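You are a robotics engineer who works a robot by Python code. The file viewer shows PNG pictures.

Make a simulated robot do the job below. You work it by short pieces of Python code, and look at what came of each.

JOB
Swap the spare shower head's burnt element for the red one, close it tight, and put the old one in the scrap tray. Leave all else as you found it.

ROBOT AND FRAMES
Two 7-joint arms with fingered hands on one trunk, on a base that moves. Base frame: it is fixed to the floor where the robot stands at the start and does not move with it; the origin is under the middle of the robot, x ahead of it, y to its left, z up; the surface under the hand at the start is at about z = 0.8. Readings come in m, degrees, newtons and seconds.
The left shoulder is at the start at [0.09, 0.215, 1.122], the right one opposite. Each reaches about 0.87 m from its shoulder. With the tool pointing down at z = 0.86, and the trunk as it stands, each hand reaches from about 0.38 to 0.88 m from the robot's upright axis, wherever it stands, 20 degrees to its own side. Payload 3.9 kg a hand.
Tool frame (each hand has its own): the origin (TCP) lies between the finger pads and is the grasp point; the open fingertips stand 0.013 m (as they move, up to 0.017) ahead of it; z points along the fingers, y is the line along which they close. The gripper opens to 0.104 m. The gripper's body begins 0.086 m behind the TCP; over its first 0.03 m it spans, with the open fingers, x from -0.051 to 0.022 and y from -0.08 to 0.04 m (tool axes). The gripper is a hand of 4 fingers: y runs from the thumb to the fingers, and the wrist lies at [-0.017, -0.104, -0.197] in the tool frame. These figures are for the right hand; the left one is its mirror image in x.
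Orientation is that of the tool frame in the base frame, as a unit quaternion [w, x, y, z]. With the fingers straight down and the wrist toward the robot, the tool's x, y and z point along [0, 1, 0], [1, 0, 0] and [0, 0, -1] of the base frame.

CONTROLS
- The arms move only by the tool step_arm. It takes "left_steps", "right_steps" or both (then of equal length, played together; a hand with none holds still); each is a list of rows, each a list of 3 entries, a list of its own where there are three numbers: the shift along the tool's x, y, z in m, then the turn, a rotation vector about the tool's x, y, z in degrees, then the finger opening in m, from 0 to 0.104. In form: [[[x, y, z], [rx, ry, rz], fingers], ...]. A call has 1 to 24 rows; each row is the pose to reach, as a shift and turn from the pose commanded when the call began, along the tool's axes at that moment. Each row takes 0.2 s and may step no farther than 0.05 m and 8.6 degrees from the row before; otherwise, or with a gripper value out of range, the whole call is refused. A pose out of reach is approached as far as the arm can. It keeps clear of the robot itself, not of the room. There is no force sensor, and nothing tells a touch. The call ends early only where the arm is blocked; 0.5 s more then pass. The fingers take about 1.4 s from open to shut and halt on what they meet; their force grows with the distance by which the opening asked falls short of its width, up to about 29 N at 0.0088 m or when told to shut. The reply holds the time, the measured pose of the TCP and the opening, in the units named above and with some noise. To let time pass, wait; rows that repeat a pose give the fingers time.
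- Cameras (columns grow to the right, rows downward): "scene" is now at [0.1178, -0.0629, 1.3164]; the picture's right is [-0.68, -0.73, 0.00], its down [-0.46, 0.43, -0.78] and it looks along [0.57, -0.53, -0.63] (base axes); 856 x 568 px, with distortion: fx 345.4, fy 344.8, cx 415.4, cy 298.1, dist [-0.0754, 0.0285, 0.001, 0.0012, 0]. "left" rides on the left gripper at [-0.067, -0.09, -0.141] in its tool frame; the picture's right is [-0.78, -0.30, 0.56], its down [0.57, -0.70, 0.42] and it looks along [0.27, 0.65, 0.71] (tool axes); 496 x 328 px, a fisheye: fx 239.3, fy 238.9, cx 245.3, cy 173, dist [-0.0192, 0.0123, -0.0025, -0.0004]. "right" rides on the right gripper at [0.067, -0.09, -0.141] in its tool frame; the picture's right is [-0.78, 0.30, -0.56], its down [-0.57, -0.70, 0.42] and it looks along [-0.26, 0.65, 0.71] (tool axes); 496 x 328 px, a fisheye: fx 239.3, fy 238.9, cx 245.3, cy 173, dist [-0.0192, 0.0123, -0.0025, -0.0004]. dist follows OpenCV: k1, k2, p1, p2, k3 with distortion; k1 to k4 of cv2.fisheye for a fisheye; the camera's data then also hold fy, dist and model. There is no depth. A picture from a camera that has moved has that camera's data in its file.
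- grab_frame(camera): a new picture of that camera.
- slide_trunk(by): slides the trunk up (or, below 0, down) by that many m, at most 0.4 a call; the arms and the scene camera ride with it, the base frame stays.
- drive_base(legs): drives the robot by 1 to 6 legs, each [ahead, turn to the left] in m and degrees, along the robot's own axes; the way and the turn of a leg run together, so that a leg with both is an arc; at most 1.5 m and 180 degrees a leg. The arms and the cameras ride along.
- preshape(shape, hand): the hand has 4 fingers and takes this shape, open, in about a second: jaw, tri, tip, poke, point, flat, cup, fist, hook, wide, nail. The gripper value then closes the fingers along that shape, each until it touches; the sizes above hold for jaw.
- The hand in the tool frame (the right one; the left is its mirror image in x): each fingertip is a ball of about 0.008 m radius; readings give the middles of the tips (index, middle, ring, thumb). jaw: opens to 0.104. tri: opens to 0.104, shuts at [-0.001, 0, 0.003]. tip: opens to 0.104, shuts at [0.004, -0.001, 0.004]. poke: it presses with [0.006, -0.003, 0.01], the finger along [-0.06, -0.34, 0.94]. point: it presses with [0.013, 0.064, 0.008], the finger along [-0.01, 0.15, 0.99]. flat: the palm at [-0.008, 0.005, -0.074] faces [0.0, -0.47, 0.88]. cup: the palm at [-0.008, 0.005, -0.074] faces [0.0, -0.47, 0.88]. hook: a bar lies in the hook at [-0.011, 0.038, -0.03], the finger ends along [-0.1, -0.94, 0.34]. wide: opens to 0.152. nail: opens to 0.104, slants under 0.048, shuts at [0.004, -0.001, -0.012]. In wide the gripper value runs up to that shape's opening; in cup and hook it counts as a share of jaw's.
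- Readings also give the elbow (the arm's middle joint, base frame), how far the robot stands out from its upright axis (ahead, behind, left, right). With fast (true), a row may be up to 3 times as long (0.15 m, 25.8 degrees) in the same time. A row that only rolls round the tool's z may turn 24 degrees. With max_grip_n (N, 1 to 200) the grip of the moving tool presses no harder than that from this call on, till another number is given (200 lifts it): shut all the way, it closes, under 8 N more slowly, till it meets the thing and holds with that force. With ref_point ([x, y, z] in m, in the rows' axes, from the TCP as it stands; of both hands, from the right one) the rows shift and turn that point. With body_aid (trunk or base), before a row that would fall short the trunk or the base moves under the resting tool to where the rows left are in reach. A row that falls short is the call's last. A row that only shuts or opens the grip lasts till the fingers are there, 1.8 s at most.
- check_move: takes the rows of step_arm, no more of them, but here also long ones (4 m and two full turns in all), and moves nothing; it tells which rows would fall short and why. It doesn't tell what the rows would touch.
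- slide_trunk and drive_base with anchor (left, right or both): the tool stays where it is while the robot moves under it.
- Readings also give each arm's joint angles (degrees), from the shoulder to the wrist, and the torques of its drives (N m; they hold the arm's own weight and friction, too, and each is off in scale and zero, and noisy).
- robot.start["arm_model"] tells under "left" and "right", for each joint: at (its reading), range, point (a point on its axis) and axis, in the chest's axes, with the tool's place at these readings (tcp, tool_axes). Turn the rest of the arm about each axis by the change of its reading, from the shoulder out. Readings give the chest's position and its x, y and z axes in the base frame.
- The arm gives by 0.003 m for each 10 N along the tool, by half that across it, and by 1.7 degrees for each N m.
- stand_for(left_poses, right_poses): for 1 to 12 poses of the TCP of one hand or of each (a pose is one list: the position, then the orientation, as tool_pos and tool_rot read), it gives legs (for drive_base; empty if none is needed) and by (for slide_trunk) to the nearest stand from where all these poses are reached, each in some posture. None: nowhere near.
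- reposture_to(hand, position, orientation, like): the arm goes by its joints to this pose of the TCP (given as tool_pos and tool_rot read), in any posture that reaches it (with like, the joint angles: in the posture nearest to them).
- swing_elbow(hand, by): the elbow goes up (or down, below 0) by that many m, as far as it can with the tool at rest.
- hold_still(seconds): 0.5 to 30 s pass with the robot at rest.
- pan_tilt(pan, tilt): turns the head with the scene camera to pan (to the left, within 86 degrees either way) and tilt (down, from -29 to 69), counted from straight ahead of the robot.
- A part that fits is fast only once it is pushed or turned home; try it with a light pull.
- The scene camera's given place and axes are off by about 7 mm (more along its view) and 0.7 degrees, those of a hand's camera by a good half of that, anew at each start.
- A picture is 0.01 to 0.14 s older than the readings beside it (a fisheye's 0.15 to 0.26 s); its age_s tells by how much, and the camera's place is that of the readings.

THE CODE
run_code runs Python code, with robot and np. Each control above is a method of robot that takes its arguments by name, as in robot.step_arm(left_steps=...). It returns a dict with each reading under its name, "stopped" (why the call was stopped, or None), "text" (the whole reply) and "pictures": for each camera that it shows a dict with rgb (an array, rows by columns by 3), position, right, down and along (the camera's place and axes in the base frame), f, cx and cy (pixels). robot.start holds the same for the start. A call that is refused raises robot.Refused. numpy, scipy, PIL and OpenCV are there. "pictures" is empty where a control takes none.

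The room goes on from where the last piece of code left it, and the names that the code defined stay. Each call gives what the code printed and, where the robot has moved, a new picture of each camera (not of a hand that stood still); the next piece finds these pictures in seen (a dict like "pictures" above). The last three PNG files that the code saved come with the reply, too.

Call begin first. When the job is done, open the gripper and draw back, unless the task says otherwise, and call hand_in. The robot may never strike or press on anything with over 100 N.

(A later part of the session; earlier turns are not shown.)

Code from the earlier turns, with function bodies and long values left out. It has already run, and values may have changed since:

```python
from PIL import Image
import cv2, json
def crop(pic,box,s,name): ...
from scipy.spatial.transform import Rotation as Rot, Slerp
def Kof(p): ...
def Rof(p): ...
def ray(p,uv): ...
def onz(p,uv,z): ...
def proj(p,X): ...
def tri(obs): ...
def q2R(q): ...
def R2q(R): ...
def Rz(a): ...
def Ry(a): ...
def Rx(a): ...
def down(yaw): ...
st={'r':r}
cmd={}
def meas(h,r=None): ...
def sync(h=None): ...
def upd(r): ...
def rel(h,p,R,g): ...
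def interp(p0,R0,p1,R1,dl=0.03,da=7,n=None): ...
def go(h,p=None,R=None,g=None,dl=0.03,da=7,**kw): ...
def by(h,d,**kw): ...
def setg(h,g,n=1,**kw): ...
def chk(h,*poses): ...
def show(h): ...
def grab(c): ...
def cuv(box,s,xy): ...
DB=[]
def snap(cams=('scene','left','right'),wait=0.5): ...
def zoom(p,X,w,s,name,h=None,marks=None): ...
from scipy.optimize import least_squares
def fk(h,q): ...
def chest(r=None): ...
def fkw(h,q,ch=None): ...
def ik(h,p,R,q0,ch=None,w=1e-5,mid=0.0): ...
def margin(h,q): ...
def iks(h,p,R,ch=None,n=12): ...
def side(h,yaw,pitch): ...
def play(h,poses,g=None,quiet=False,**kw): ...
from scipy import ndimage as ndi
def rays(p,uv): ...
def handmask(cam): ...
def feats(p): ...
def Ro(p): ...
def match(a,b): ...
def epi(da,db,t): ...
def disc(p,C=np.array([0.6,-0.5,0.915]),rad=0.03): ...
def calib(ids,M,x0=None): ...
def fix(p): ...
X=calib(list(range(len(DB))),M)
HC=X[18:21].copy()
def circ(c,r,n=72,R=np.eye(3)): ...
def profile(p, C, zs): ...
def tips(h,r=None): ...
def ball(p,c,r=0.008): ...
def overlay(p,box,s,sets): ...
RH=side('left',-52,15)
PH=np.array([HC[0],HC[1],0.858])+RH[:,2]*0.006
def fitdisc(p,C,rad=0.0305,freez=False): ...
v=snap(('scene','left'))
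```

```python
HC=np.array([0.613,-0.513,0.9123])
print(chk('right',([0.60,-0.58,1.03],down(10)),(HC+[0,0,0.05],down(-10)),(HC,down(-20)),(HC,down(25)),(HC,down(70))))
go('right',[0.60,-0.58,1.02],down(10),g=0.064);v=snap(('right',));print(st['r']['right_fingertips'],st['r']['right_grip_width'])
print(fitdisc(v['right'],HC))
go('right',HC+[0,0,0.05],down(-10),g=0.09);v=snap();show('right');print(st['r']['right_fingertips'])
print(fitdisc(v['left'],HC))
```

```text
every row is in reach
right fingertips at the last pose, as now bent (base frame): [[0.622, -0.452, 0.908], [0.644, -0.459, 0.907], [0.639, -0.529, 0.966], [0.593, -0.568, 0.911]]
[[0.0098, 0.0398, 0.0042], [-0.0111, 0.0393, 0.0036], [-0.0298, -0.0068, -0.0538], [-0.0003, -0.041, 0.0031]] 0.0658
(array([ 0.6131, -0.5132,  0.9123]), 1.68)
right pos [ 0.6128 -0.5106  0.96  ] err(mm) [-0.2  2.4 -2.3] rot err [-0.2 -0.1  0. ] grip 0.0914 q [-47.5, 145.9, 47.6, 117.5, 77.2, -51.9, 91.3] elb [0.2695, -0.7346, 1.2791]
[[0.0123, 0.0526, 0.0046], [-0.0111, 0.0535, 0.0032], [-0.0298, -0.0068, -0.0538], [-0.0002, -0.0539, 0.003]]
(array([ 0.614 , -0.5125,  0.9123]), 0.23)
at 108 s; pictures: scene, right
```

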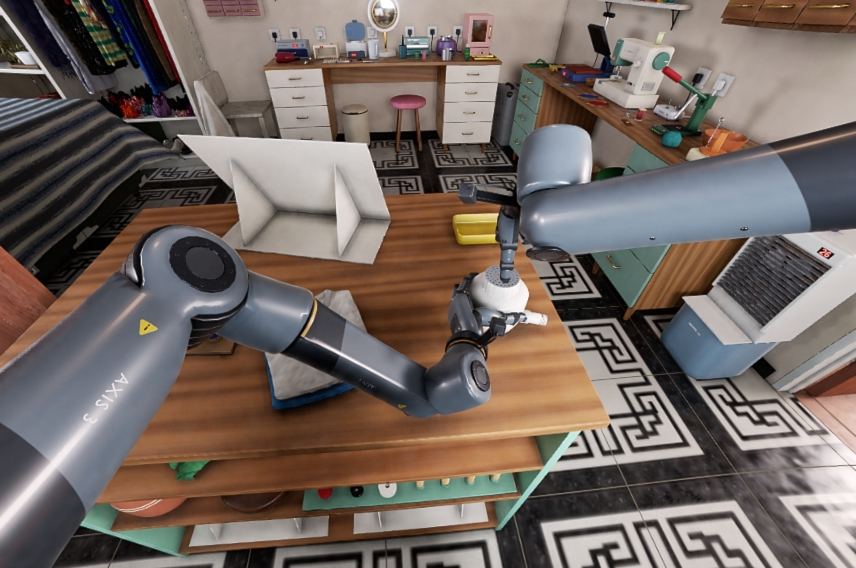

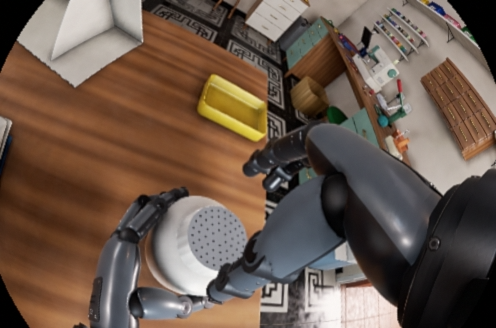

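```python
for yaw in(-30,0,30,60,90):
    print('yaw',yaw);iks('right',HC+[0,0,-0.005],down(yaw),n=14)
print(st['r']['text'])
```

```text
yaw -30
[  99.   71.  -96.  102. -111.   76.  -87.] margin 39 elbow [ 0.3392 -0.7507  1.2091]
[ 56.  63. -56. 120.  44. -99.  98.] margin 16 elbow [ 0.3347 -0.7738  1.057 ]
[  31.   -8.   -3.  105.  -33. -107.   34.] margin 8 elbow [ 0.2683 -0.5076  0.8641]
yaw 0
[  90.   81.  -88.  106. -109.   58. -119.] margin 38 elbow [ 0.3062 -0.7932  1.1886]
[  72.   79.  -67.  106. -114.   65. -123.] margin 38 elbow [ 0.3064 -0.8037  1.1454]
[ 41.  64. -39. 123.  44. -83.  65.] margin 21 elbow [ 0.2975 -0.7983  1.0213]
[  28.   31.  -17.  118.   20. -101.   40.] margin 14 elbow [ 0.2857 -0.6931  0.8897]
[  27.   11.   -8.  115.    2. -105.   23.] margin 10 elbow [ 0.2748 -0.6024  0.8566]
[ 32. -18.  28. 119. 160. 101. 159.] margin 4 elbow [ 0.2553 -0.4744  0.8694]
yaw 30
[ 29.  53. -19. 119.  53. -81.  22.] margin 25 elbow [ 0.28   -0.7779  0.957 ]
[ 38.  70. -34. 120.  63. -66.  31.] margin 24 elbow [ 0.2793 -0.8178  1.0392]
[ 27.  36. -10. 117.  42. -92.  13.] margin 23 elbow [ 0.2804 -0.7182  0.9002]
[ 55.  82. -56. 122.  68. -54.  37.] margin 22 elbow [ 0.2791 -0.8264  1.1112]
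[  28.   23.   12.  103. -145.   98.  165.] margin 7 elbow [ 0.2855 -0.67    0.8792]
[  72.   84.  -72.  101.  -90.   46. -168.] margin 4 elbow [ 0.2881 -0.8167  1.1506]
yaw 60
[ 88.  82. -99.  92. -49.  42. 135.] margin 37 elbow [ 0.299  -0.8023  1.1783]
[ 33.  53. -16. 110.  76. -80. -13.] margin 34 elbow [ 0.293  -0.7757  0.9701]
[ 42.  69. -32. 111.  88. -65. -11.] margin 33 elbow [ 0.2902 -0.8117  1.0462]
[ 56.  76. -55.  90. -71.  56. 145.] margin 27 elbow [ 0.298  -0.8131  1.0974]
[ 121.  -14.  134.   89.  -70.  -86. -104.] margin 9 elbow [ 0.332  -0.39    1.1979]
yaw 90
[ 74.  73. -81.  77. -45.  65. 104.] margin 50 elbow [ 0.3301 -0.7839  1.1317]
[ 54.  67. -41.  96. 110. -76. -48.] margin 39 elbow [ 0.3234 -0.7882  1.069 ]
[ 114.   -8.  131.   74.  -76. -101. -122.] margin 14 elbow [ 0.3605 -0.4214  1.1827]
[117.  -9. 137.  96.  99. 100.  37.] margin 10 elbow [ 0.3541 -0.4143  1.1884]
time_s: 108.0
left_tool_pos: [0.6113, -0.5135, 0.8565]
left_tool_rot: [0.547, 0.347, 0.714, -0.267]
left_grip_width: 0.0979
left_shape: wide
left_fingertips: [[-0.0142, 0.0624, 0.0006], [0.0111, 0.0594, 0.0041], [0.0345, 0.0564, 0.0014], [-0.0001, -0.057, 0.0018]]
left_joint angles: [93.6, 13.8, -121.6, 90.3, -2.8, -68.8, -141.0]
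left_joint torques: [22.76, 4.67, 11.24, 0.44, -1.51, -0.45, -0.07]
left_elbow: [0.3653, -0.1553, 1.1071]
right_tool_pos: [0.6128, -0.5106, 0.96]
right_tool_rot: [0.002, 0.766, 0.643, -0.001]
right_grip_width: 0.0914
right_shape: tri
right_fingertips: [[0.0123, 0.0526, 0.0046], [-0.0111, 0.0535, 0.0032], [-0.0298, -0.0068, -0.0538], [-0.0002, -0.0539, 0.003]]
right_joint angles: [-47.5, 145.9, 47.6, 117.5, 77.2, -51.9, 91.3]
right_joint torques: [12.9, -0.72, 7.02, -4.27, -1.06, 0.1, -0.05]
right_elbow: [0.2695, -0.7346, 1.2791]
trunk travel left (down, up): [-0.549, 0.391]
robot x, y, heading: [0.012, -0.3739, 6.8]
stands out: [0.657, 0.238, 0.289, 0.467]
chest position: [0.0092, -0.374, 1.0956]
chest axes: [[0.9933, 0.1159, -0.0001], [-0.1159, 0.9933, 0.0001], [0.0002, -0.0001, 1.0]]
head pan, tilt: [-4.9, 44.9]
at 108 s; pictures: none, as the robot has not moved
```

```python
go('right',[0.62,-0.63,1.06],down(20));show('right')
q0=np.array(st['r']['right_joint angles'])
Pp=np.array([0.62,-0.63,1.06]);qp,e=ik('right',Pp,down(20),np.array([45,72,-42,120,60,-72,40.]),mid=0.002);print(qp,e)
for s in np.linspace(0,1,9):
    p,R,pts=fkw('right',q0+(qp-q0)*s);print(p,R[:,2],pts[3],pts[5])
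```

```text
right pos [ 0.6208 -0.6314  1.0594] err(mm) [ 0.8 -1.4 -0.6] rot err [ 0.1 -0.1  0. ] grip 0.0914 q [-40.7, 124.1, 51.6, 106.2, 107.6, -51.5, 20.7] elb [0.2018, -0.8135, 1.2454]
[ 48.861   91.8355 -27.0447 113.4259  88.9493 -71.0562  25.2767] 1.9043645236968602e-06
[ 0.621  -0.6293  1.0599] [ 0.004   0.0019 -1.    ] [ 0.2012 -0.8138  1.2457] [ 0.5279 -0.6814  1.2559]
[ 0.6165 -0.6683  1.0751] [ 0.0308 -0.0172 -0.9994] [ 0.1829 -0.8259  1.2394] [ 0.5148 -0.7103  1.2694]
[ 0.6108 -0.6977  1.0827] [ 0.0454 -0.0181 -0.9988] [ 0.1701 -0.8373  1.2272] [ 0.504  -0.7344  1.2753]
[ 0.6065 -0.7158  1.0832] [ 0.0499 -0.0058 -0.9987] [ 0.164  -0.8472  1.211 ] [ 0.4975 -0.7515  1.2748]
[ 0.605  -0.7213  1.0785] [ 0.0461  0.0128 -0.9989] [ 0.1654 -0.8546  1.1929] [ 0.4963 -0.7594  1.2698]
[ 0.6067 -0.7142  1.0714] [ 0.0358  0.0302 -0.9989] [ 0.1743 -0.8588  1.1752] [ 0.5004 -0.7567  1.2631]
[ 0.6109 -0.6951  1.0647] [ 0.0218  0.0384 -0.999 ] [ 0.19   -0.8591  1.1603] [ 0.5086 -0.7426  1.2573]
[ 0.6159 -0.6661  1.0604] [ 0.008   0.0301 -0.9995] [ 0.211  -0.855   1.1502] [ 0.5186 -0.7172  1.2547]
[ 0.62 -0.63  1.06] [ 0. -0. -1.] [ 0.2356 -0.8464  1.1465] [ 0.5275 -0.6816  1.2565]
at 110 s; pictures: scene, right
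```

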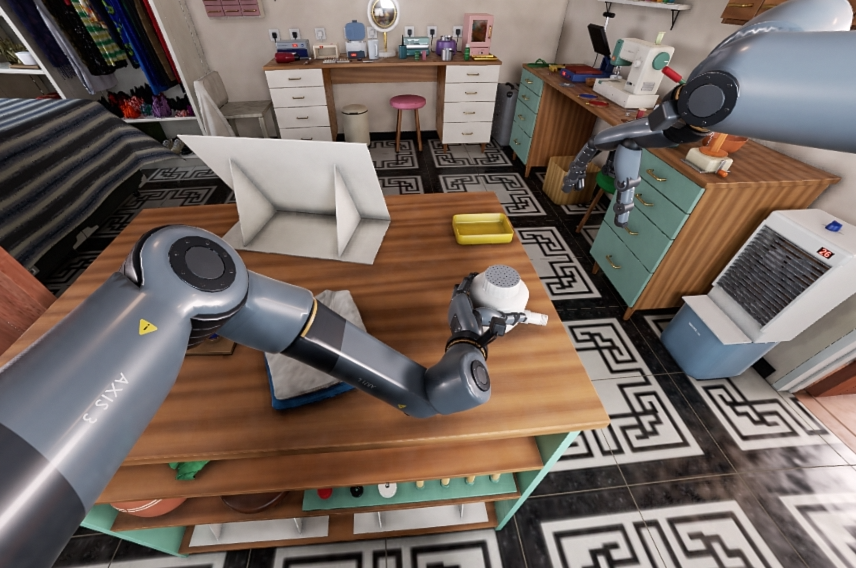

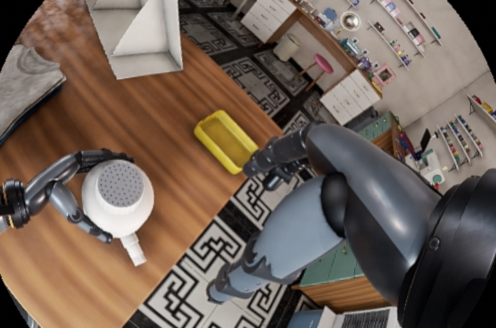

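```python
r=upd(robot.reposture_to(hand='right',position=[float(v) for v in Pp],orientation=R2q(down(20)),like=[float(v) for v in qp]))
cmd['right']=(Pp.copy(),down(20));show('right')
go('right',HC+[0,0,0.09],down(20));show('right')
go('right',HC+[0,0,0.04],down(0));show('right')
go('right',R=down(90),da=8);show('right')
go('right',R=down(0),da=8);show('right')
v=snap();print(fitdisc(v['left'],HC))
```

```text
right pos [ 0.6208 -0.6298  1.0598] err(mm) [ 0.8  0.2 -0.2] rot err [ 0.  0. -0.] grip 0.0914 q [48.3, 91.1, -26.1, 113.4, 88.4, -71.8, 25.3] elb [0.2375, -0.8456, 1.1429]
right pos [ 0.6134 -0.5124  1.001 ] err(mm) [ 0.4  0.6 -1.3] rot err [ 0.  0. -0.] grip 0.0914 q [53.3, 75.7, -37.1, 121.1, 69.4, -75.1, 43.3] elb [0.2986, -0.8137, 1.097]
right pos [ 0.6129 -0.5144  0.951 ] err(mm) [-0.1 -1.4 -1.3] rot err [0.1 0.1 0. ] grip 0.0914 q [51.1, 71.5, -44.0, 123.7, 53.3, -82.3, 67.5] elb [0.3028, -0.8059, 1.0714]
right pos [ 0.6126 -0.513   0.953 ] err(mm) [-0.4  0.   0.7] rot err [ 0.2 -0.1  0. ] grip 0.0914 q [53.7, 63.9, -32.8, 95.2, 107.7, -82.7, -44.3] elb [0.3296, -0.7814, 1.0689]
right pos [ 0.6126 -0.5134  0.9524] err(mm) [-0.4 -0.4  0.1] rot err [ 0.   0.  -0.2] grip 0.0914 q [49.5, 71.3, -44.4, 124.0, 51.4, -81.5, 67.8] elb [0.3062, -0.809, 1.0784]
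(array([ 0.6139, -0.5137,  0.9123]), 0.28)
at 122 s; pictures: scene, right
```

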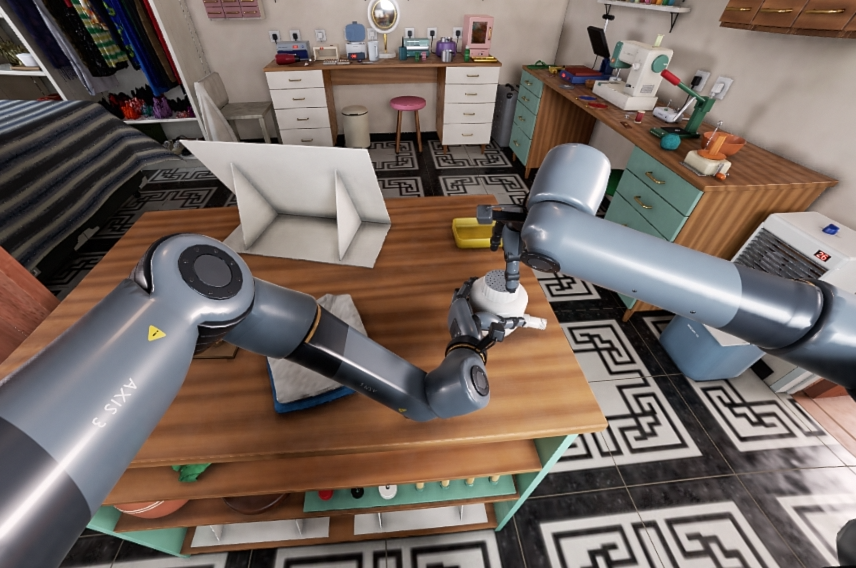

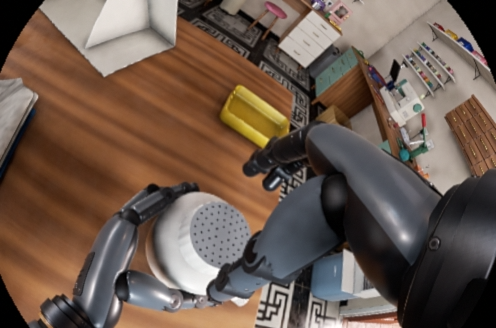

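```python
HC=np.array([0.6133,-0.5132,0.9123])
GZ=0.905
go('right',[HC[0],HC[1],GZ],down(0),g=0.085,dl=0.012);show('right')
setg('right',0.05,1,max_grip_n=8);setg('right',0.04,2,max_grip_n=200)
v=snap();show('right');show('left');print(st['r']['right_fingertips'],st['r']['right_joint torques'])
zoom(fix(v['left']),HC-[0,0,0.01],100,5,'a.png',marks=circ(HC,X[21]))
```

```text
right pos [ 0.6141 -0.5136  0.907 ] err(mm) [ 0.8 -0.4  2. ] rot err [ 0.2 -0.2  0.2] grip 0.0865 q [45.2, 69.6, -47.5, 123.1, 45.0, -77.5, 69.1] elb [0.2965, -0.8069, 1.0587]
right pos [ 0.614  -0.5138  0.9074] err(mm) [ 0.7 -0.6  2.4] rot err [ 0.1 -0.1  0. ] grip 0.0543 q [45.2, 69.6, -47.5, 123.1, 45.1, -77.6, 69.1] elb [0.2965, -0.8069, 1.0587]
left pos [ 0.61   -0.5135  0.8568] err(mm) [-1.6  0.5 -0.2] rot err [ 0.1 -0.2  0.1] grip 0.0988 q [92.5, 12.7, -122.3, 88.8, -3.5, -68.9, -140.4] elb [0.3658, -0.1632, 1.1098]
[[0.0097, 0.036, 0.0039], [-0.0117, 0.0375, 0.0044], [-0.0302, -0.0046, -0.0643], [-0.0005, -0.0374, 0.0029]] [12.31, 6.82, 8.0, 1.91, -0.9, -0.01, -0.11]
a.png pic 43 box (177, 87) s 5
at 126 s; pictures: scene, right, a.png
```

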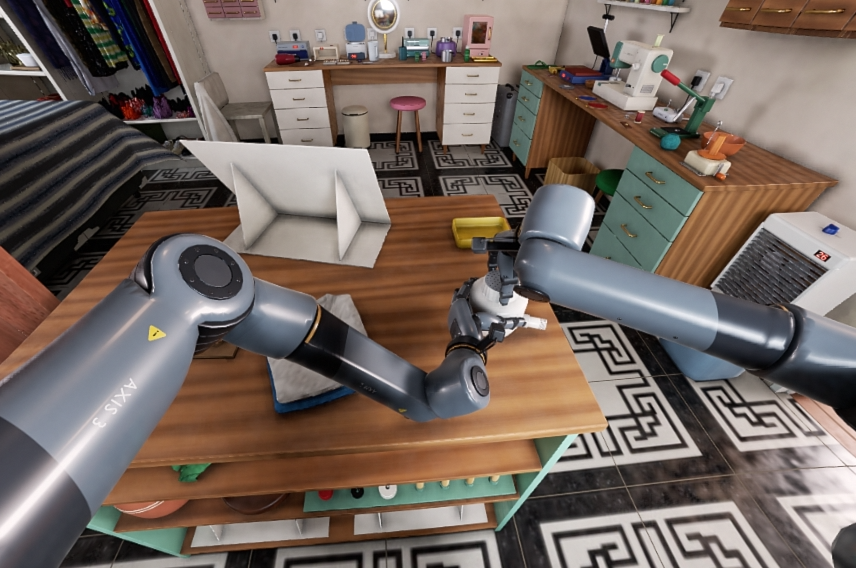

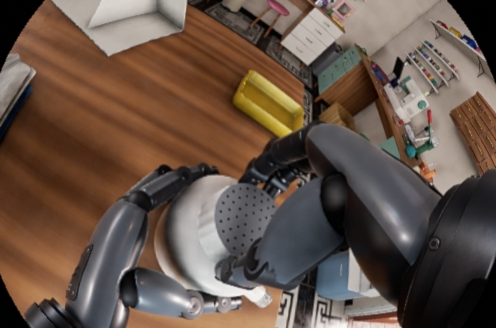

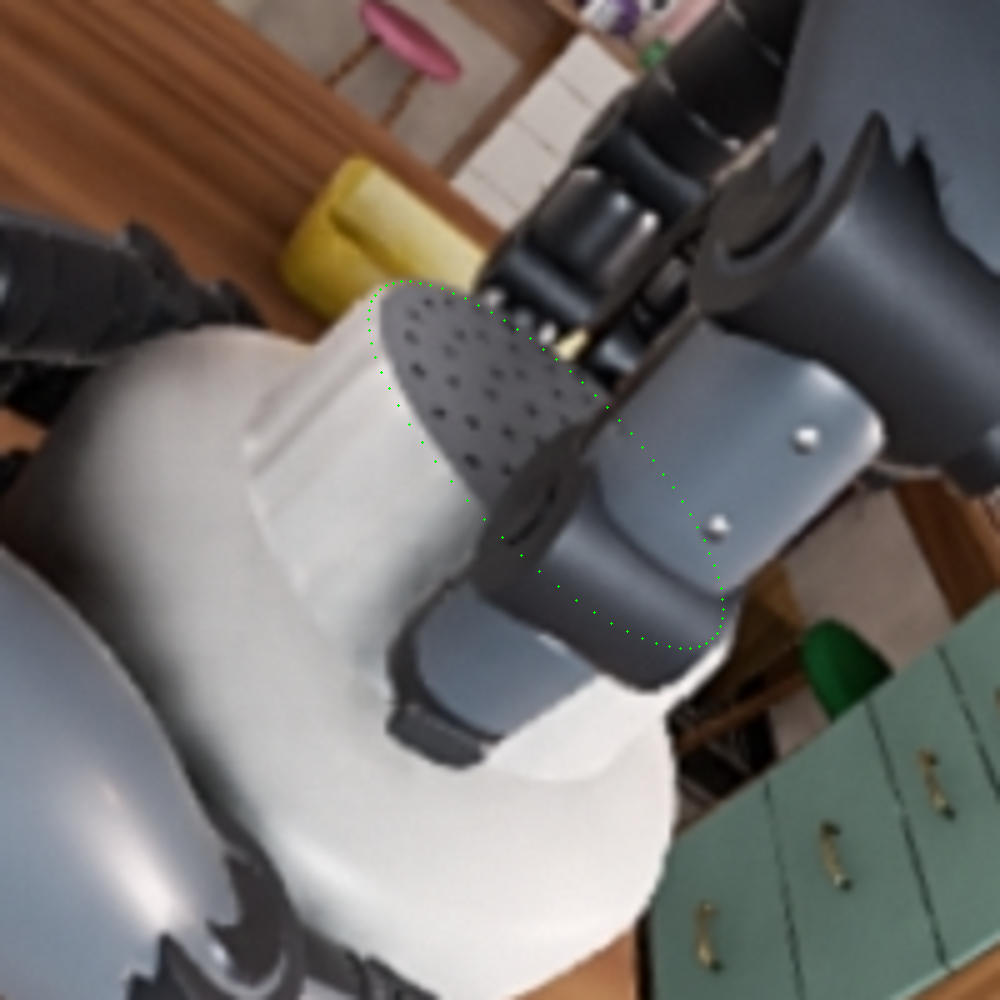

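```python
def topview(p,C,half=0.036,n=300,R=np.eye(3)):
    p=fix(p);g=np.linspace(half,-half,n);Xg,Yg=np.meshgrid(g,g,indexing='ij')
    W=np.array(C)+np.c_[Xg.ravel(),Yg.ravel(),np.zeros(n*n)]@R.T;uv=proj(p,W).astype(np.float32).reshape(n,n,2)
    return cv2.remap(p['rgb'],uv[...,0],uv[...,1],cv2.INTER_CUBIC)
def yawof(h): R=meas(h)[1];return np.degrees(np.arctan2(R[1,1],R[0,1]))
def rep():
    r=st['r'];p,R=meas('right');pl,Rl=meas('left')
    print('R',p,'yaw %.1f'%yawof('right'),'g',r['right_grip_width'],'tq',r['right_joint torques'],'| L',pl,np.round(Rot.from_matrix(Rl@RH.T).as_rotvec(degrees=True),1),r['left_grip_width'],r['left_joint torques'])
v0=v;rep()
go('right',[HC[0],HC[1],0.9065],down(0))
for a in (5,10,15,20):
    go('right',R=down(a),da=2.5);rep()
v=snap()
PZ=[HC[0],HC[1],0.823]
Image.fromarray(np.vstack([np.hstack([topview(w['right'],HC,n=400),topview(w['left'],HC,n=400),topview(w['scene'],PZ,0.13,400)]) for w in (v0,v)])).save('a.png')
```

```text
R [ 0.614  -0.5138  0.9074] yaw -0.0 g 0.0543 tq [12.31, 6.82, 8.0, 1.91, -0.9, -0.01, -0.11] | L [ 0.61   -0.5135  0.8568] [ 0.1 -0.2  0.1] 0.0988 [23.73, 6.0, 11.71, -0.7, -0.87, -0.97, 0.06]
R [ 0.6135 -0.5149  0.9056] yaw 4.1 g 0.0546 tq [13.8, 6.31, 8.3, 2.48, -1.02, 0.22, -0.33] | L [ 0.6103 -0.5131  0.8568] [ 0.2 -0.2  0.6] 0.0988 [23.24, 5.58, 11.8, -0.41, -1.17, -0.77, 0.0]
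R [ 0.6137 -0.515   0.9055] yaw 8.3 g 0.0531 tq [13.32, 5.54, 8.28, 2.84, -0.66, 0.73, -0.69] | L [ 0.611  -0.5117  0.8568] [ 0.2 -0.1  1.4] 0.0988 [24.14, 4.79, 12.04, -0.34, -1.89, -0.59, -0.17]
R [ 0.6153 -0.5144  0.906 ] yaw 12.6 g 0.0531 tq [12.69, 6.15, 8.74, 4.28, -0.68, 1.14, -0.92] | L [ 0.6107 -0.5112  0.8567] [ 0.2 -0.3  2. ] 0.0985 [23.93, 4.76, 11.86, -0.27, -2.34, -0.13, -0.12]
R [ 0.6154 -0.5164  0.9072] yaw 17.7 g 0.0517 tq [12.79, 5.84, 8.28, 4.9, -0.18, 1.06, -0.92] | L [ 0.6093 -0.5138  0.8565] [ 0.1 -0.5  2.3] 0.098 [25.14, 5.45, 11.46, -0.48, -1.99, -0.07, -0.19]
at 131 s; pictures: scene, right, a.png
```

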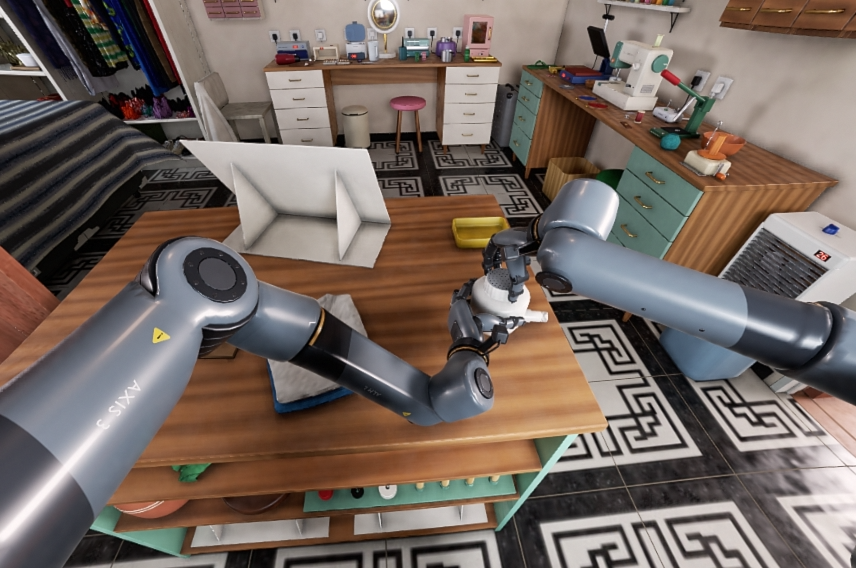

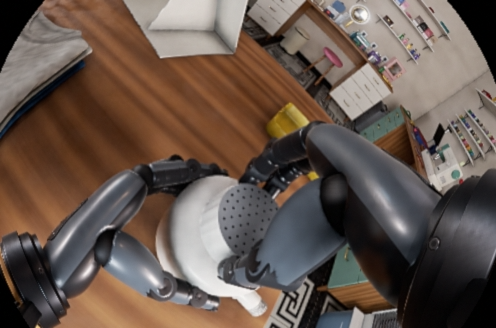

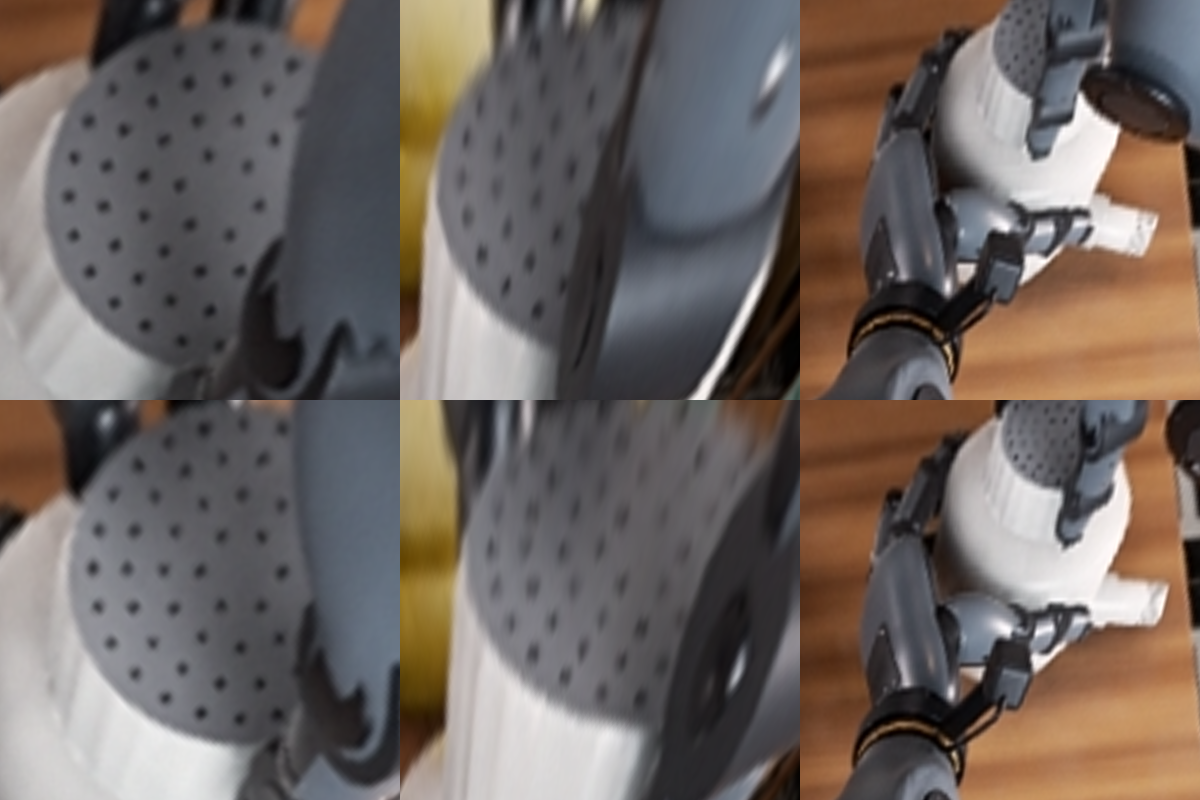

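```python
HC0=X[18:21].copy()
def holes(im,half=0.036):
    n=im.shape[0];g=im.astype(float).mean(2);mm=2*half*1000/(n-1)
    d=ndi.gaussian_filter(g,1.8/mm)-ndi.gaussian_filter(g,0.55/mm);d/=ndi.gaussian_filter(g,1.8/mm)
    mx=(d==ndi.maximum_filter(d,int(3/mm)))&(d>0.03)
    ii,jj=np.nonzero(mx);return np.c_[half-ii*mm/1000,half-jj*mm/1000],d[ii,jj]
T0=topview(DB[23],HC0,n=400);h0,w0=holes(T0);h0=h0[np.hypot(*h0.T)<0.0285]
rr=np.hypot(*h0.T);print(len(h0),np.round(np.sort(rr)*1000,1))
a=T0.copy()
for q in h0: cv2.circle(a,(int((0.036-q[1])/0.072*399),int((0.036-q[0])/0.072*399)),6,(0,255,0),1)
Image.fromarray(np.hstack([a,topview(DB[14],HC0,n=400)])).save('a.png')
```

```text
60 [ 6.6  6.7  7.1  7.3  7.7  7.8 13.1 13.2 13.3 13.4 13.7 13.7 13.9 13.9 14.3 14.3 14.4 14.5 19.7 19.7 19.8 19.9 19.9 20.  20.  20.3 20.5 20.5 20.7 20.7 20.8
 20.9 20.9 20.9 21.  21.1 25.7 25.8 25.9 26.  26.  26.1 26.2 26.2 26.2 26.3 26.4 26.4 26.5 26.7 26.7 26.8 26.8 27.  27.  27.  27.  27.1 27.2 27.3]
at 131 s; pictures: a.png
```

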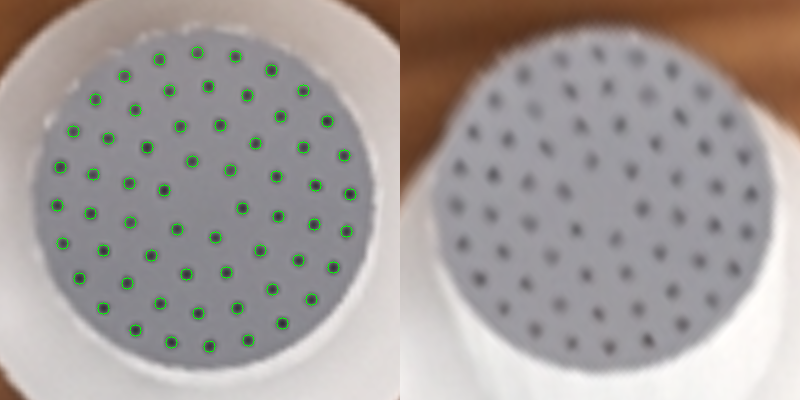

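```python
from scipy.spatial import cKDTree
TM=h0-h0.mean(0)
def R2(a): a=np.radians(a);return np.array([[np.cos(a),-np.sin(a)],[np.sin(a),np.cos(a)]])
def capangle(p,C):
    n=400;half=0.042;im=topview(p,C,half,n);g=im.astype(np.float32).mean(2);mm=2*half*1000/(n-1)
    bg=ndi.gaussian_filter(g,1.8/mm);d=np.clip((bg-ndi.gaussian_filter(g,0.55/mm))/bg,-0.06,0.08)
    flat=np.abs(ndi.gaussian_gradient_magnitude(g,1.8/mm)/bg/mm)<0.035
    d=(d*flat).astype(np.float32);best=(-1,)
    for a in np.arange(-30,30,1.0):
        q=TM@R2(a).T;k=np.zeros((301,301),np.float32)
        k[np.round(150-q[:,0]*1000/mm).astype(int),np.round(150-q[:,1]*1000/mm).astype(int)]=1
        c=cv2.matchTemplate(d,k,cv2.TM_CCORR);_,mv,_,ml=cv2.minMaxLoc(c)
        if mv>best[0]: best=(mv,a,half-(ml[1]+150)*mm/1000,half-(ml[0]+150)*mm/1000)
    return 'ang %.0f'%best[1],np.array([C[0]+best[2],C[1]+best[3]]),round(best[0],2)
for w in (v0,v): print(capangle(w['right'],HC),capangle(w['left'],HC))
print(capangle(DB[14],HC0))
Image.fromarray(np.hstack([topview(w['right'],PZ,0.12,500) for w in (v0,v)])).save('a.png')
Image.fromarray(np.hstack([w['left']['rgb'] for w in (v0,v)])).resize((1488,492)).save('b.png')
```

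```text
('ang -1', array([ 0.614 , -0.5169]), 3.12) ('ang -1', array([ 0.6172, -0.5154]), 1.82)
('ang 13', array([ 0.6187, -0.5211]), 3.26) ('ang 13', array([ 0.6218, -0.5209]), 2.83)
('ang -1', array([ 0.6096, -0.511 ]), 4.8)
at 131 s; pictures: a.png, b.png
```

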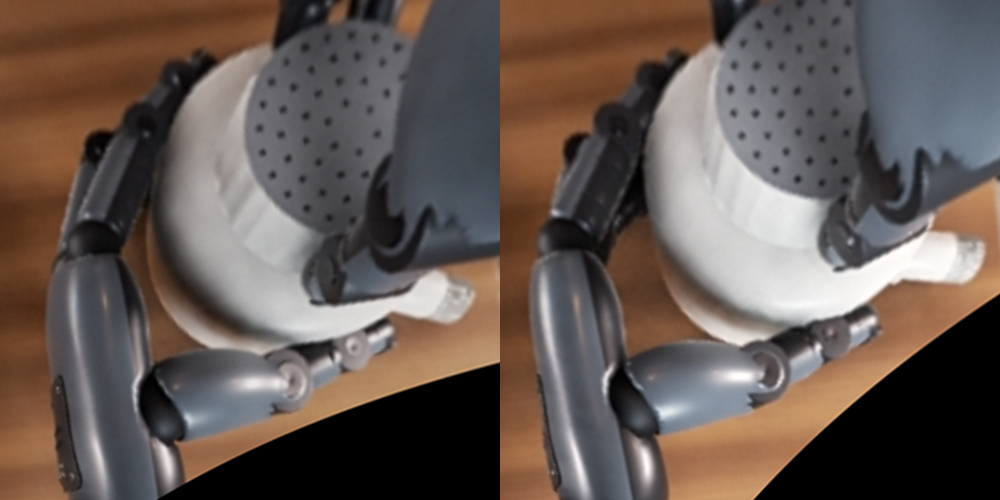

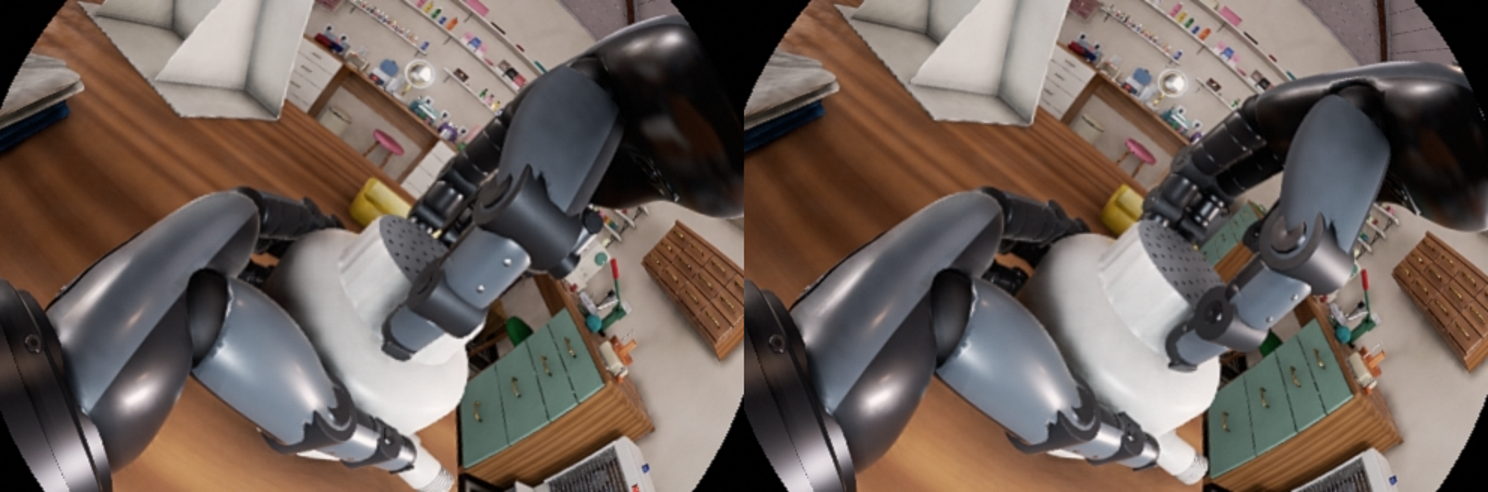

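```python
for a in (14,10):
    go('right',R=down(a),da=2.5);rep()
print(st['r']['right_fingertips'],st['r']['left_fingertips'])
setg('right',0.09,1);rep()
go('right',[HC[0],HC[1]-0.003,0.96],dl=0.02)
go('right',[0.62,-0.59,1.0],down(30))
v=snap();rep()
print(capangle(v['right'],HC),capangle(v['left'],HC))
Image.fromarray(np.hstack([topview(DB[14],[HC0[0],HC0[1],0.823],0.12,600),topview(v['right'],[HC0[0],HC0[1],0.823],0.12,600)])).save('a.png')
```

```text
R [ 0.615  -0.515   0.9065] yaw 12.9 g 0.0518 tq [12.33, 5.46, 8.05, 4.08, -0.2, 0.72, -0.48] | L [ 0.6094 -0.5136  0.8568] [-0.1 -0.4  1.3] 0.0976 [25.34, 5.22, 11.94, -0.34, -1.75, -0.28, -0.16]
R [ 0.6146 -0.514   0.9056] yaw 9.7 g 0.0516 tq [12.4, 5.92, 8.34, 4.01, -0.06, 0.67, -0.09] | L [ 0.6088 -0.5127  0.8564] [-0.  -0.2  0.3] 0.0976 [25.29, 5.73, 11.77, -0.87, -1.27, -0.55, -0.06]
[[0.0095, 0.0347, 0.0038], [-0.0106, 0.0386, 0.0036], [-0.0302, -0.0046, -0.0643], [-0.0044, -0.0369, 0.0031]] [[-0.0122, 0.0596, 0.0018], [0.0109, 0.058, 0.0039], [0.0344, 0.0552, 0.0016], [0.0011, -0.0555, 0.0017]]
R [ 0.6127 -0.5147  0.9052] yaw 9.8 g 0.0896 tq [13.54, 7.34, 9.1, 1.54, -1.21, 0.42, -0.03] | L [ 0.6113 -0.5132  0.8568] [ 0.2 -0.1 -0.1] 0.0977 [22.91, 4.74, 11.49, -0.17, -1.09, -0.62, -0.03]
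R [ 0.6213 -0.5904  1.0026] yaw 29.8 g 0.0895 tq [12.73, 8.39, 9.28, -0.49, -1.02, 0.69, -0.01] | L [ 0.6113 -0.5132  0.8566] [ 0.2 -0.1 -0.1] 0.098 [22.92, 4.49, 11.27, 0.13, -1.22, -0.53, 0.0]
('ang 9', array([ 0.6191, -0.52  ]), 4.8) ('ang 9', array([ 0.6237, -0.5224]), 3.56)
at 137 s; pictures: scene, right, a.png
```

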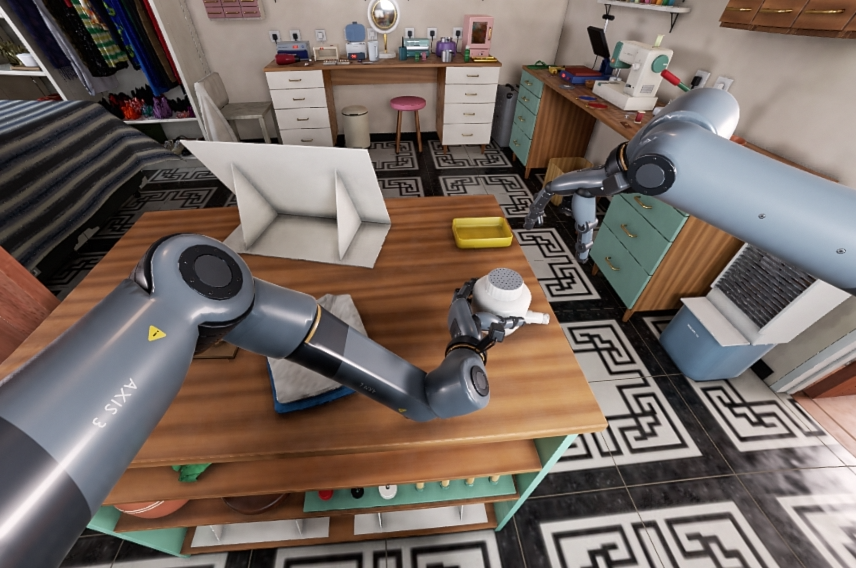

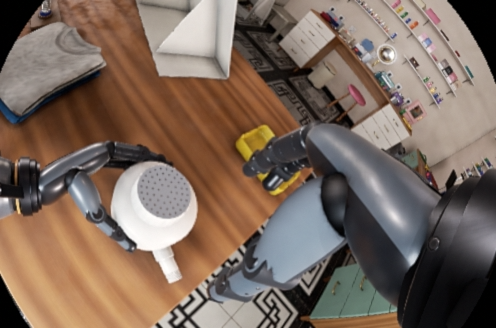

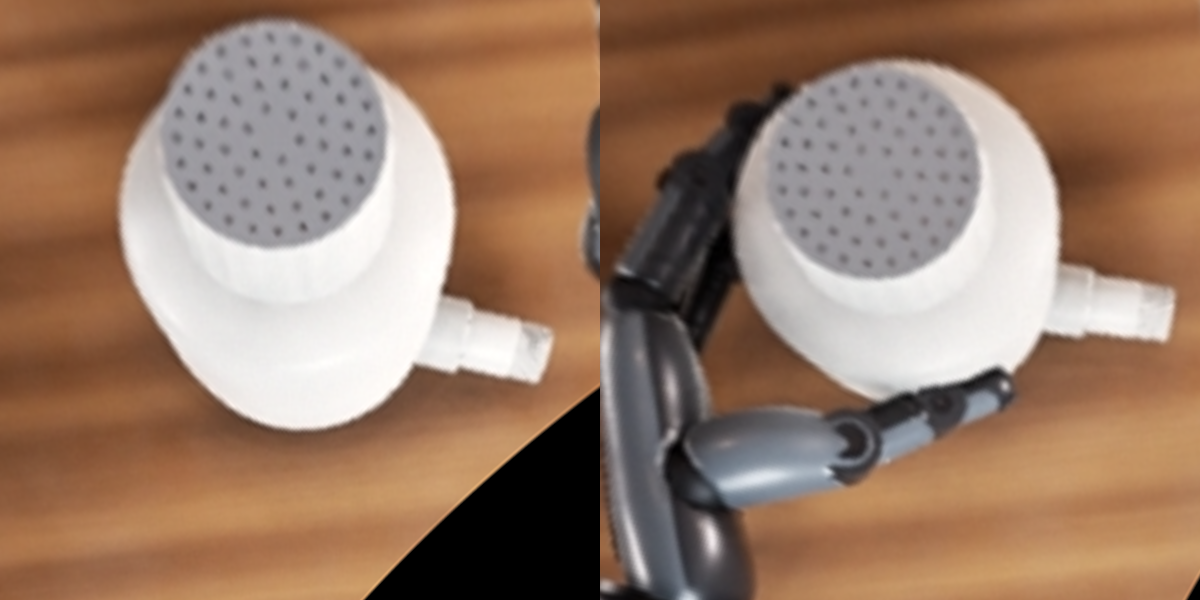

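```python
def capfit(ps,C):
    # centre of the spray disc by crossing the rays of two or more views
    obs=[];angs=[]
    for p in ps:
        a,c,s=capangle(p,C);f=fix(p);obs.append((f,proj(f,[c[0],c[1],C[2]])[0]));angs.append((a,s))
    return tri(obs),angs
print(capfit([v['left'],v['right']],[0.62,-0.52,0.9123]))
setg('left',0.122,1)
v=snap(('left','right'));(c,res),an=capfit([v['left'],v['right']],[0.62,-0.52,0.9123]);print(c,res,an)
go('left',np.array([c[0],c[1],0.858])+RH[:,2]*0.005,RH,dl=0.005);show('left')
setg('left',0.09,1,max_grip_n=8);setg('left',0.0,2,max_grip_n=200)
go('left',np.array([HC0[0],HC0[1],0.858])+RH[:,2]*0.001,RH,dl=0.004);show('left')
v=snap();(c,res),an=capfit([v['left'],v['right']],HC0);print(c,res,an,st['r']['left_fingertips'])
print('centre in tool',meas('left')[1].T@(np.array([c[0],c[1],0.857])-meas('left')[0]))
Image.fromarray(np.hstack([topview(DB[14],[HC0[0],HC0[1],0.823],0.12,600),topview(v['right'],[HC0[0],HC0[1],0.823],0.12,600)])).save('a.png')
```

```text
((array([ 0.6179, -0.5206,  0.9144]), [0.0, 0.0]), [('ang 9', 3.9), ('ang 8', 4.8)])
[ 0.6172 -0.5203  0.9141] [0.0001, 0.0001] [('ang 9', 4.53), ('ang 9', 4.8)]
left pos [ 0.6191 -0.5225  0.857 ] err(mm) [-1.1  1.6  0.3] rot err [0.2 0.1 0.1] grip 0.1215 q [92.3, 11.1, -121.9, 85.6, -2.5, -67.1, -140.9] elb [0.3616, -0.1678, 1.1046]
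left pos [ 0.6113 -0.5105  0.8588] err(mm) [1.4 0.7 1.1] rot err [0.1 0.2 0.2] grip 0.106 q [93.0, 13.9, -122.1, 90.1, -3.4, -68.7, -140.6] elb [0.3641, -0.1532, 1.1098]
[ 0.6114 -0.5156  0.9139] [0.0007, 0.0007] [('ang 12', 4.62), ('ang 11', 4.8)] [[-0.0114, 0.06, 0.0026], [0.0113, 0.0561, 0.0039], [0.0341, 0.0562, -0.0001], [-0.0003, -0.0581, 0.0008]]
centre in tool [-0.0005 -0.0019  0.0047]
at 144 s; pictures: scene, left, a.png
```

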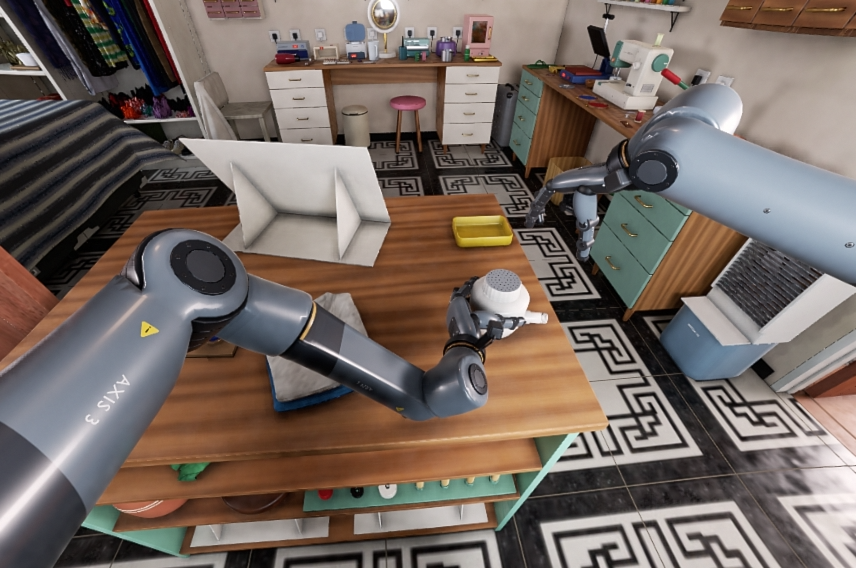

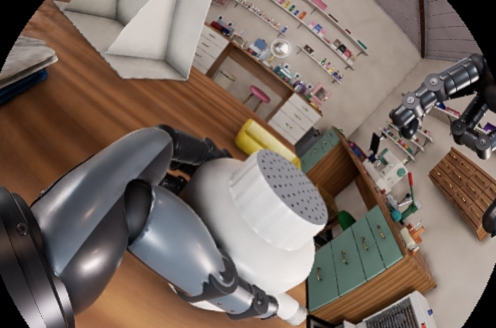

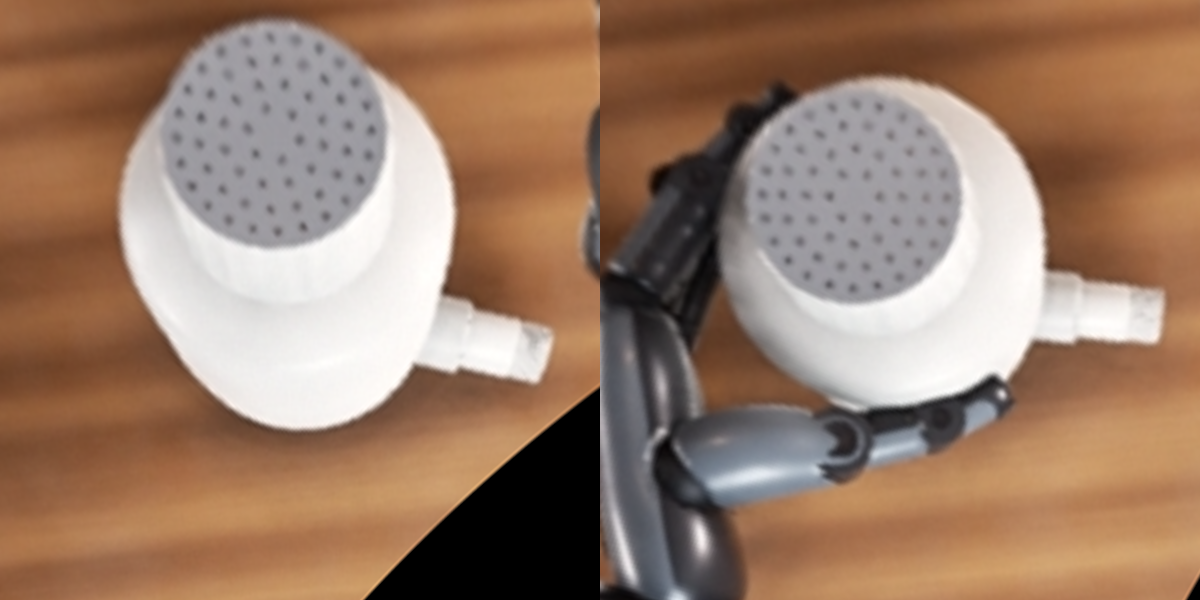

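```python
HC=c.copy();bias=-RH[:,2]*np.array([1,1,0])
def gripcap(yaw,z,C=None):
    C=HC if C is None else C
    go('right',[C[0],C[1],z],down(yaw),g=0.088,dl=0.015)
    setg('right',0.05,1,max_grip_n=8);setg('right',0.0,1,max_grip_n=200)
go('right',[HC[0],HC[1],0.96],down(0));gripcap(0,0.904);rep()
z=meas('right')[0][2]
go('right',np.array([HC[0],HC[1],z])+bias*0.003)
v0=snap();print(capfit([v0['left'],v0['right']],HC))
for a in (6,12,18,24,30):
    go('right',R=down(a),da=3);rep()
    w=snap(('right',),0);print(capangle(w['right'],HC))
v=snap()
Image.fromarray(np.hstack([topview(w['right'],[HC0[0],HC0[1],0.823],0.12,600) for w in (v0,v)])).save('a.png')
```

```text
R [ 0.6107 -0.5191  0.9061] yaw -0.2 g 0.0558 tq [12.39, 6.78, 8.48, 2.21, -1.03, 0.24, -0.08] | L [ 0.6088 -0.5114  0.8584] [-0.1 -0.   0.1] 0.0964 [22.61, 5.45, 10.93, -0.19, -0.73, -0.67, -0.16]
((array([ 0.6124, -0.5168,  0.9139]), [0.0004, 0.0004]), [('ang 18', 2.17), ('ang 17', 3.43)])
R [ 0.6103 -0.517   0.9051] yaw 4.6 g 0.0538 tq [13.79, 3.95, 8.94, 5.41, -0.1, 1.6, -0.29] | L [ 0.6101 -0.5083  0.858 ] [-0.3 -0.2  0.9] 0.0958 [23.9, 3.8, 12.62, -0.35, -1.61, -0.18, -0.44]
('ang 18', array([ 0.6155, -0.5155]), 3.13)
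R [ 0.6117 -0.5176  0.9049] yaw 9.8 g 0.054 tq [14.77, 3.29, 8.8, 6.76, -0.11, 1.99, -0.41] | L [ 0.6098 -0.5076  0.8584] [-0.3 -0.2  1.5] 0.0962 [24.16, 3.0, 13.14, -0.56, -2.1, 0.18, -0.53]
('ang 21', array([ 0.6151, -0.5147]), 2.95)
R [ 0.6111 -0.5195  0.906 ] yaw 15.3 g 0.0527 tq [13.69, 2.91, 8.79, 7.43, 0.3, 2.15, -0.61] | L [ 0.6091 -0.5059  0.8587] [-0.1 -0.3  2.2] 0.0963 [24.44, 2.65, 12.9, -0.47, -2.44, 0.39, -0.53]
('ang 21', array([ 0.6168, -0.5155]), 3.38)
R [ 0.6132 -0.5192  0.907 ] yaw 20.9 g 0.0521 tq [14.17, 2.42, 9.09, 7.66, 0.55, 2.57, -0.85] | L [ 0.6095 -0.5045  0.8576] [-0.2 -0.5  2.7] 0.0967 [25.02, 2.87, 13.38, -0.76, -2.65, 0.6, -0.64]
('ang 23', array([ 0.6141, -0.5134]), 3.74)
R [ 0.6139 -0.521   0.9074] yaw 27.3 g 0.0505 tq [13.6, 0.19, 7.61, 9.04, 1.77, 2.3, -0.4] | L [ 0.6074 -0.5061  0.8582] [-0.4 -0.5  2.1] 0.0967 [26.67, 4.21, 13.08, -1.62, -1.9, 0.66, -0.61]
('ang 24', array([ 0.6143, -0.5094]), 3.26)
at 155 s; pictures: scene, right, left, a.png
```

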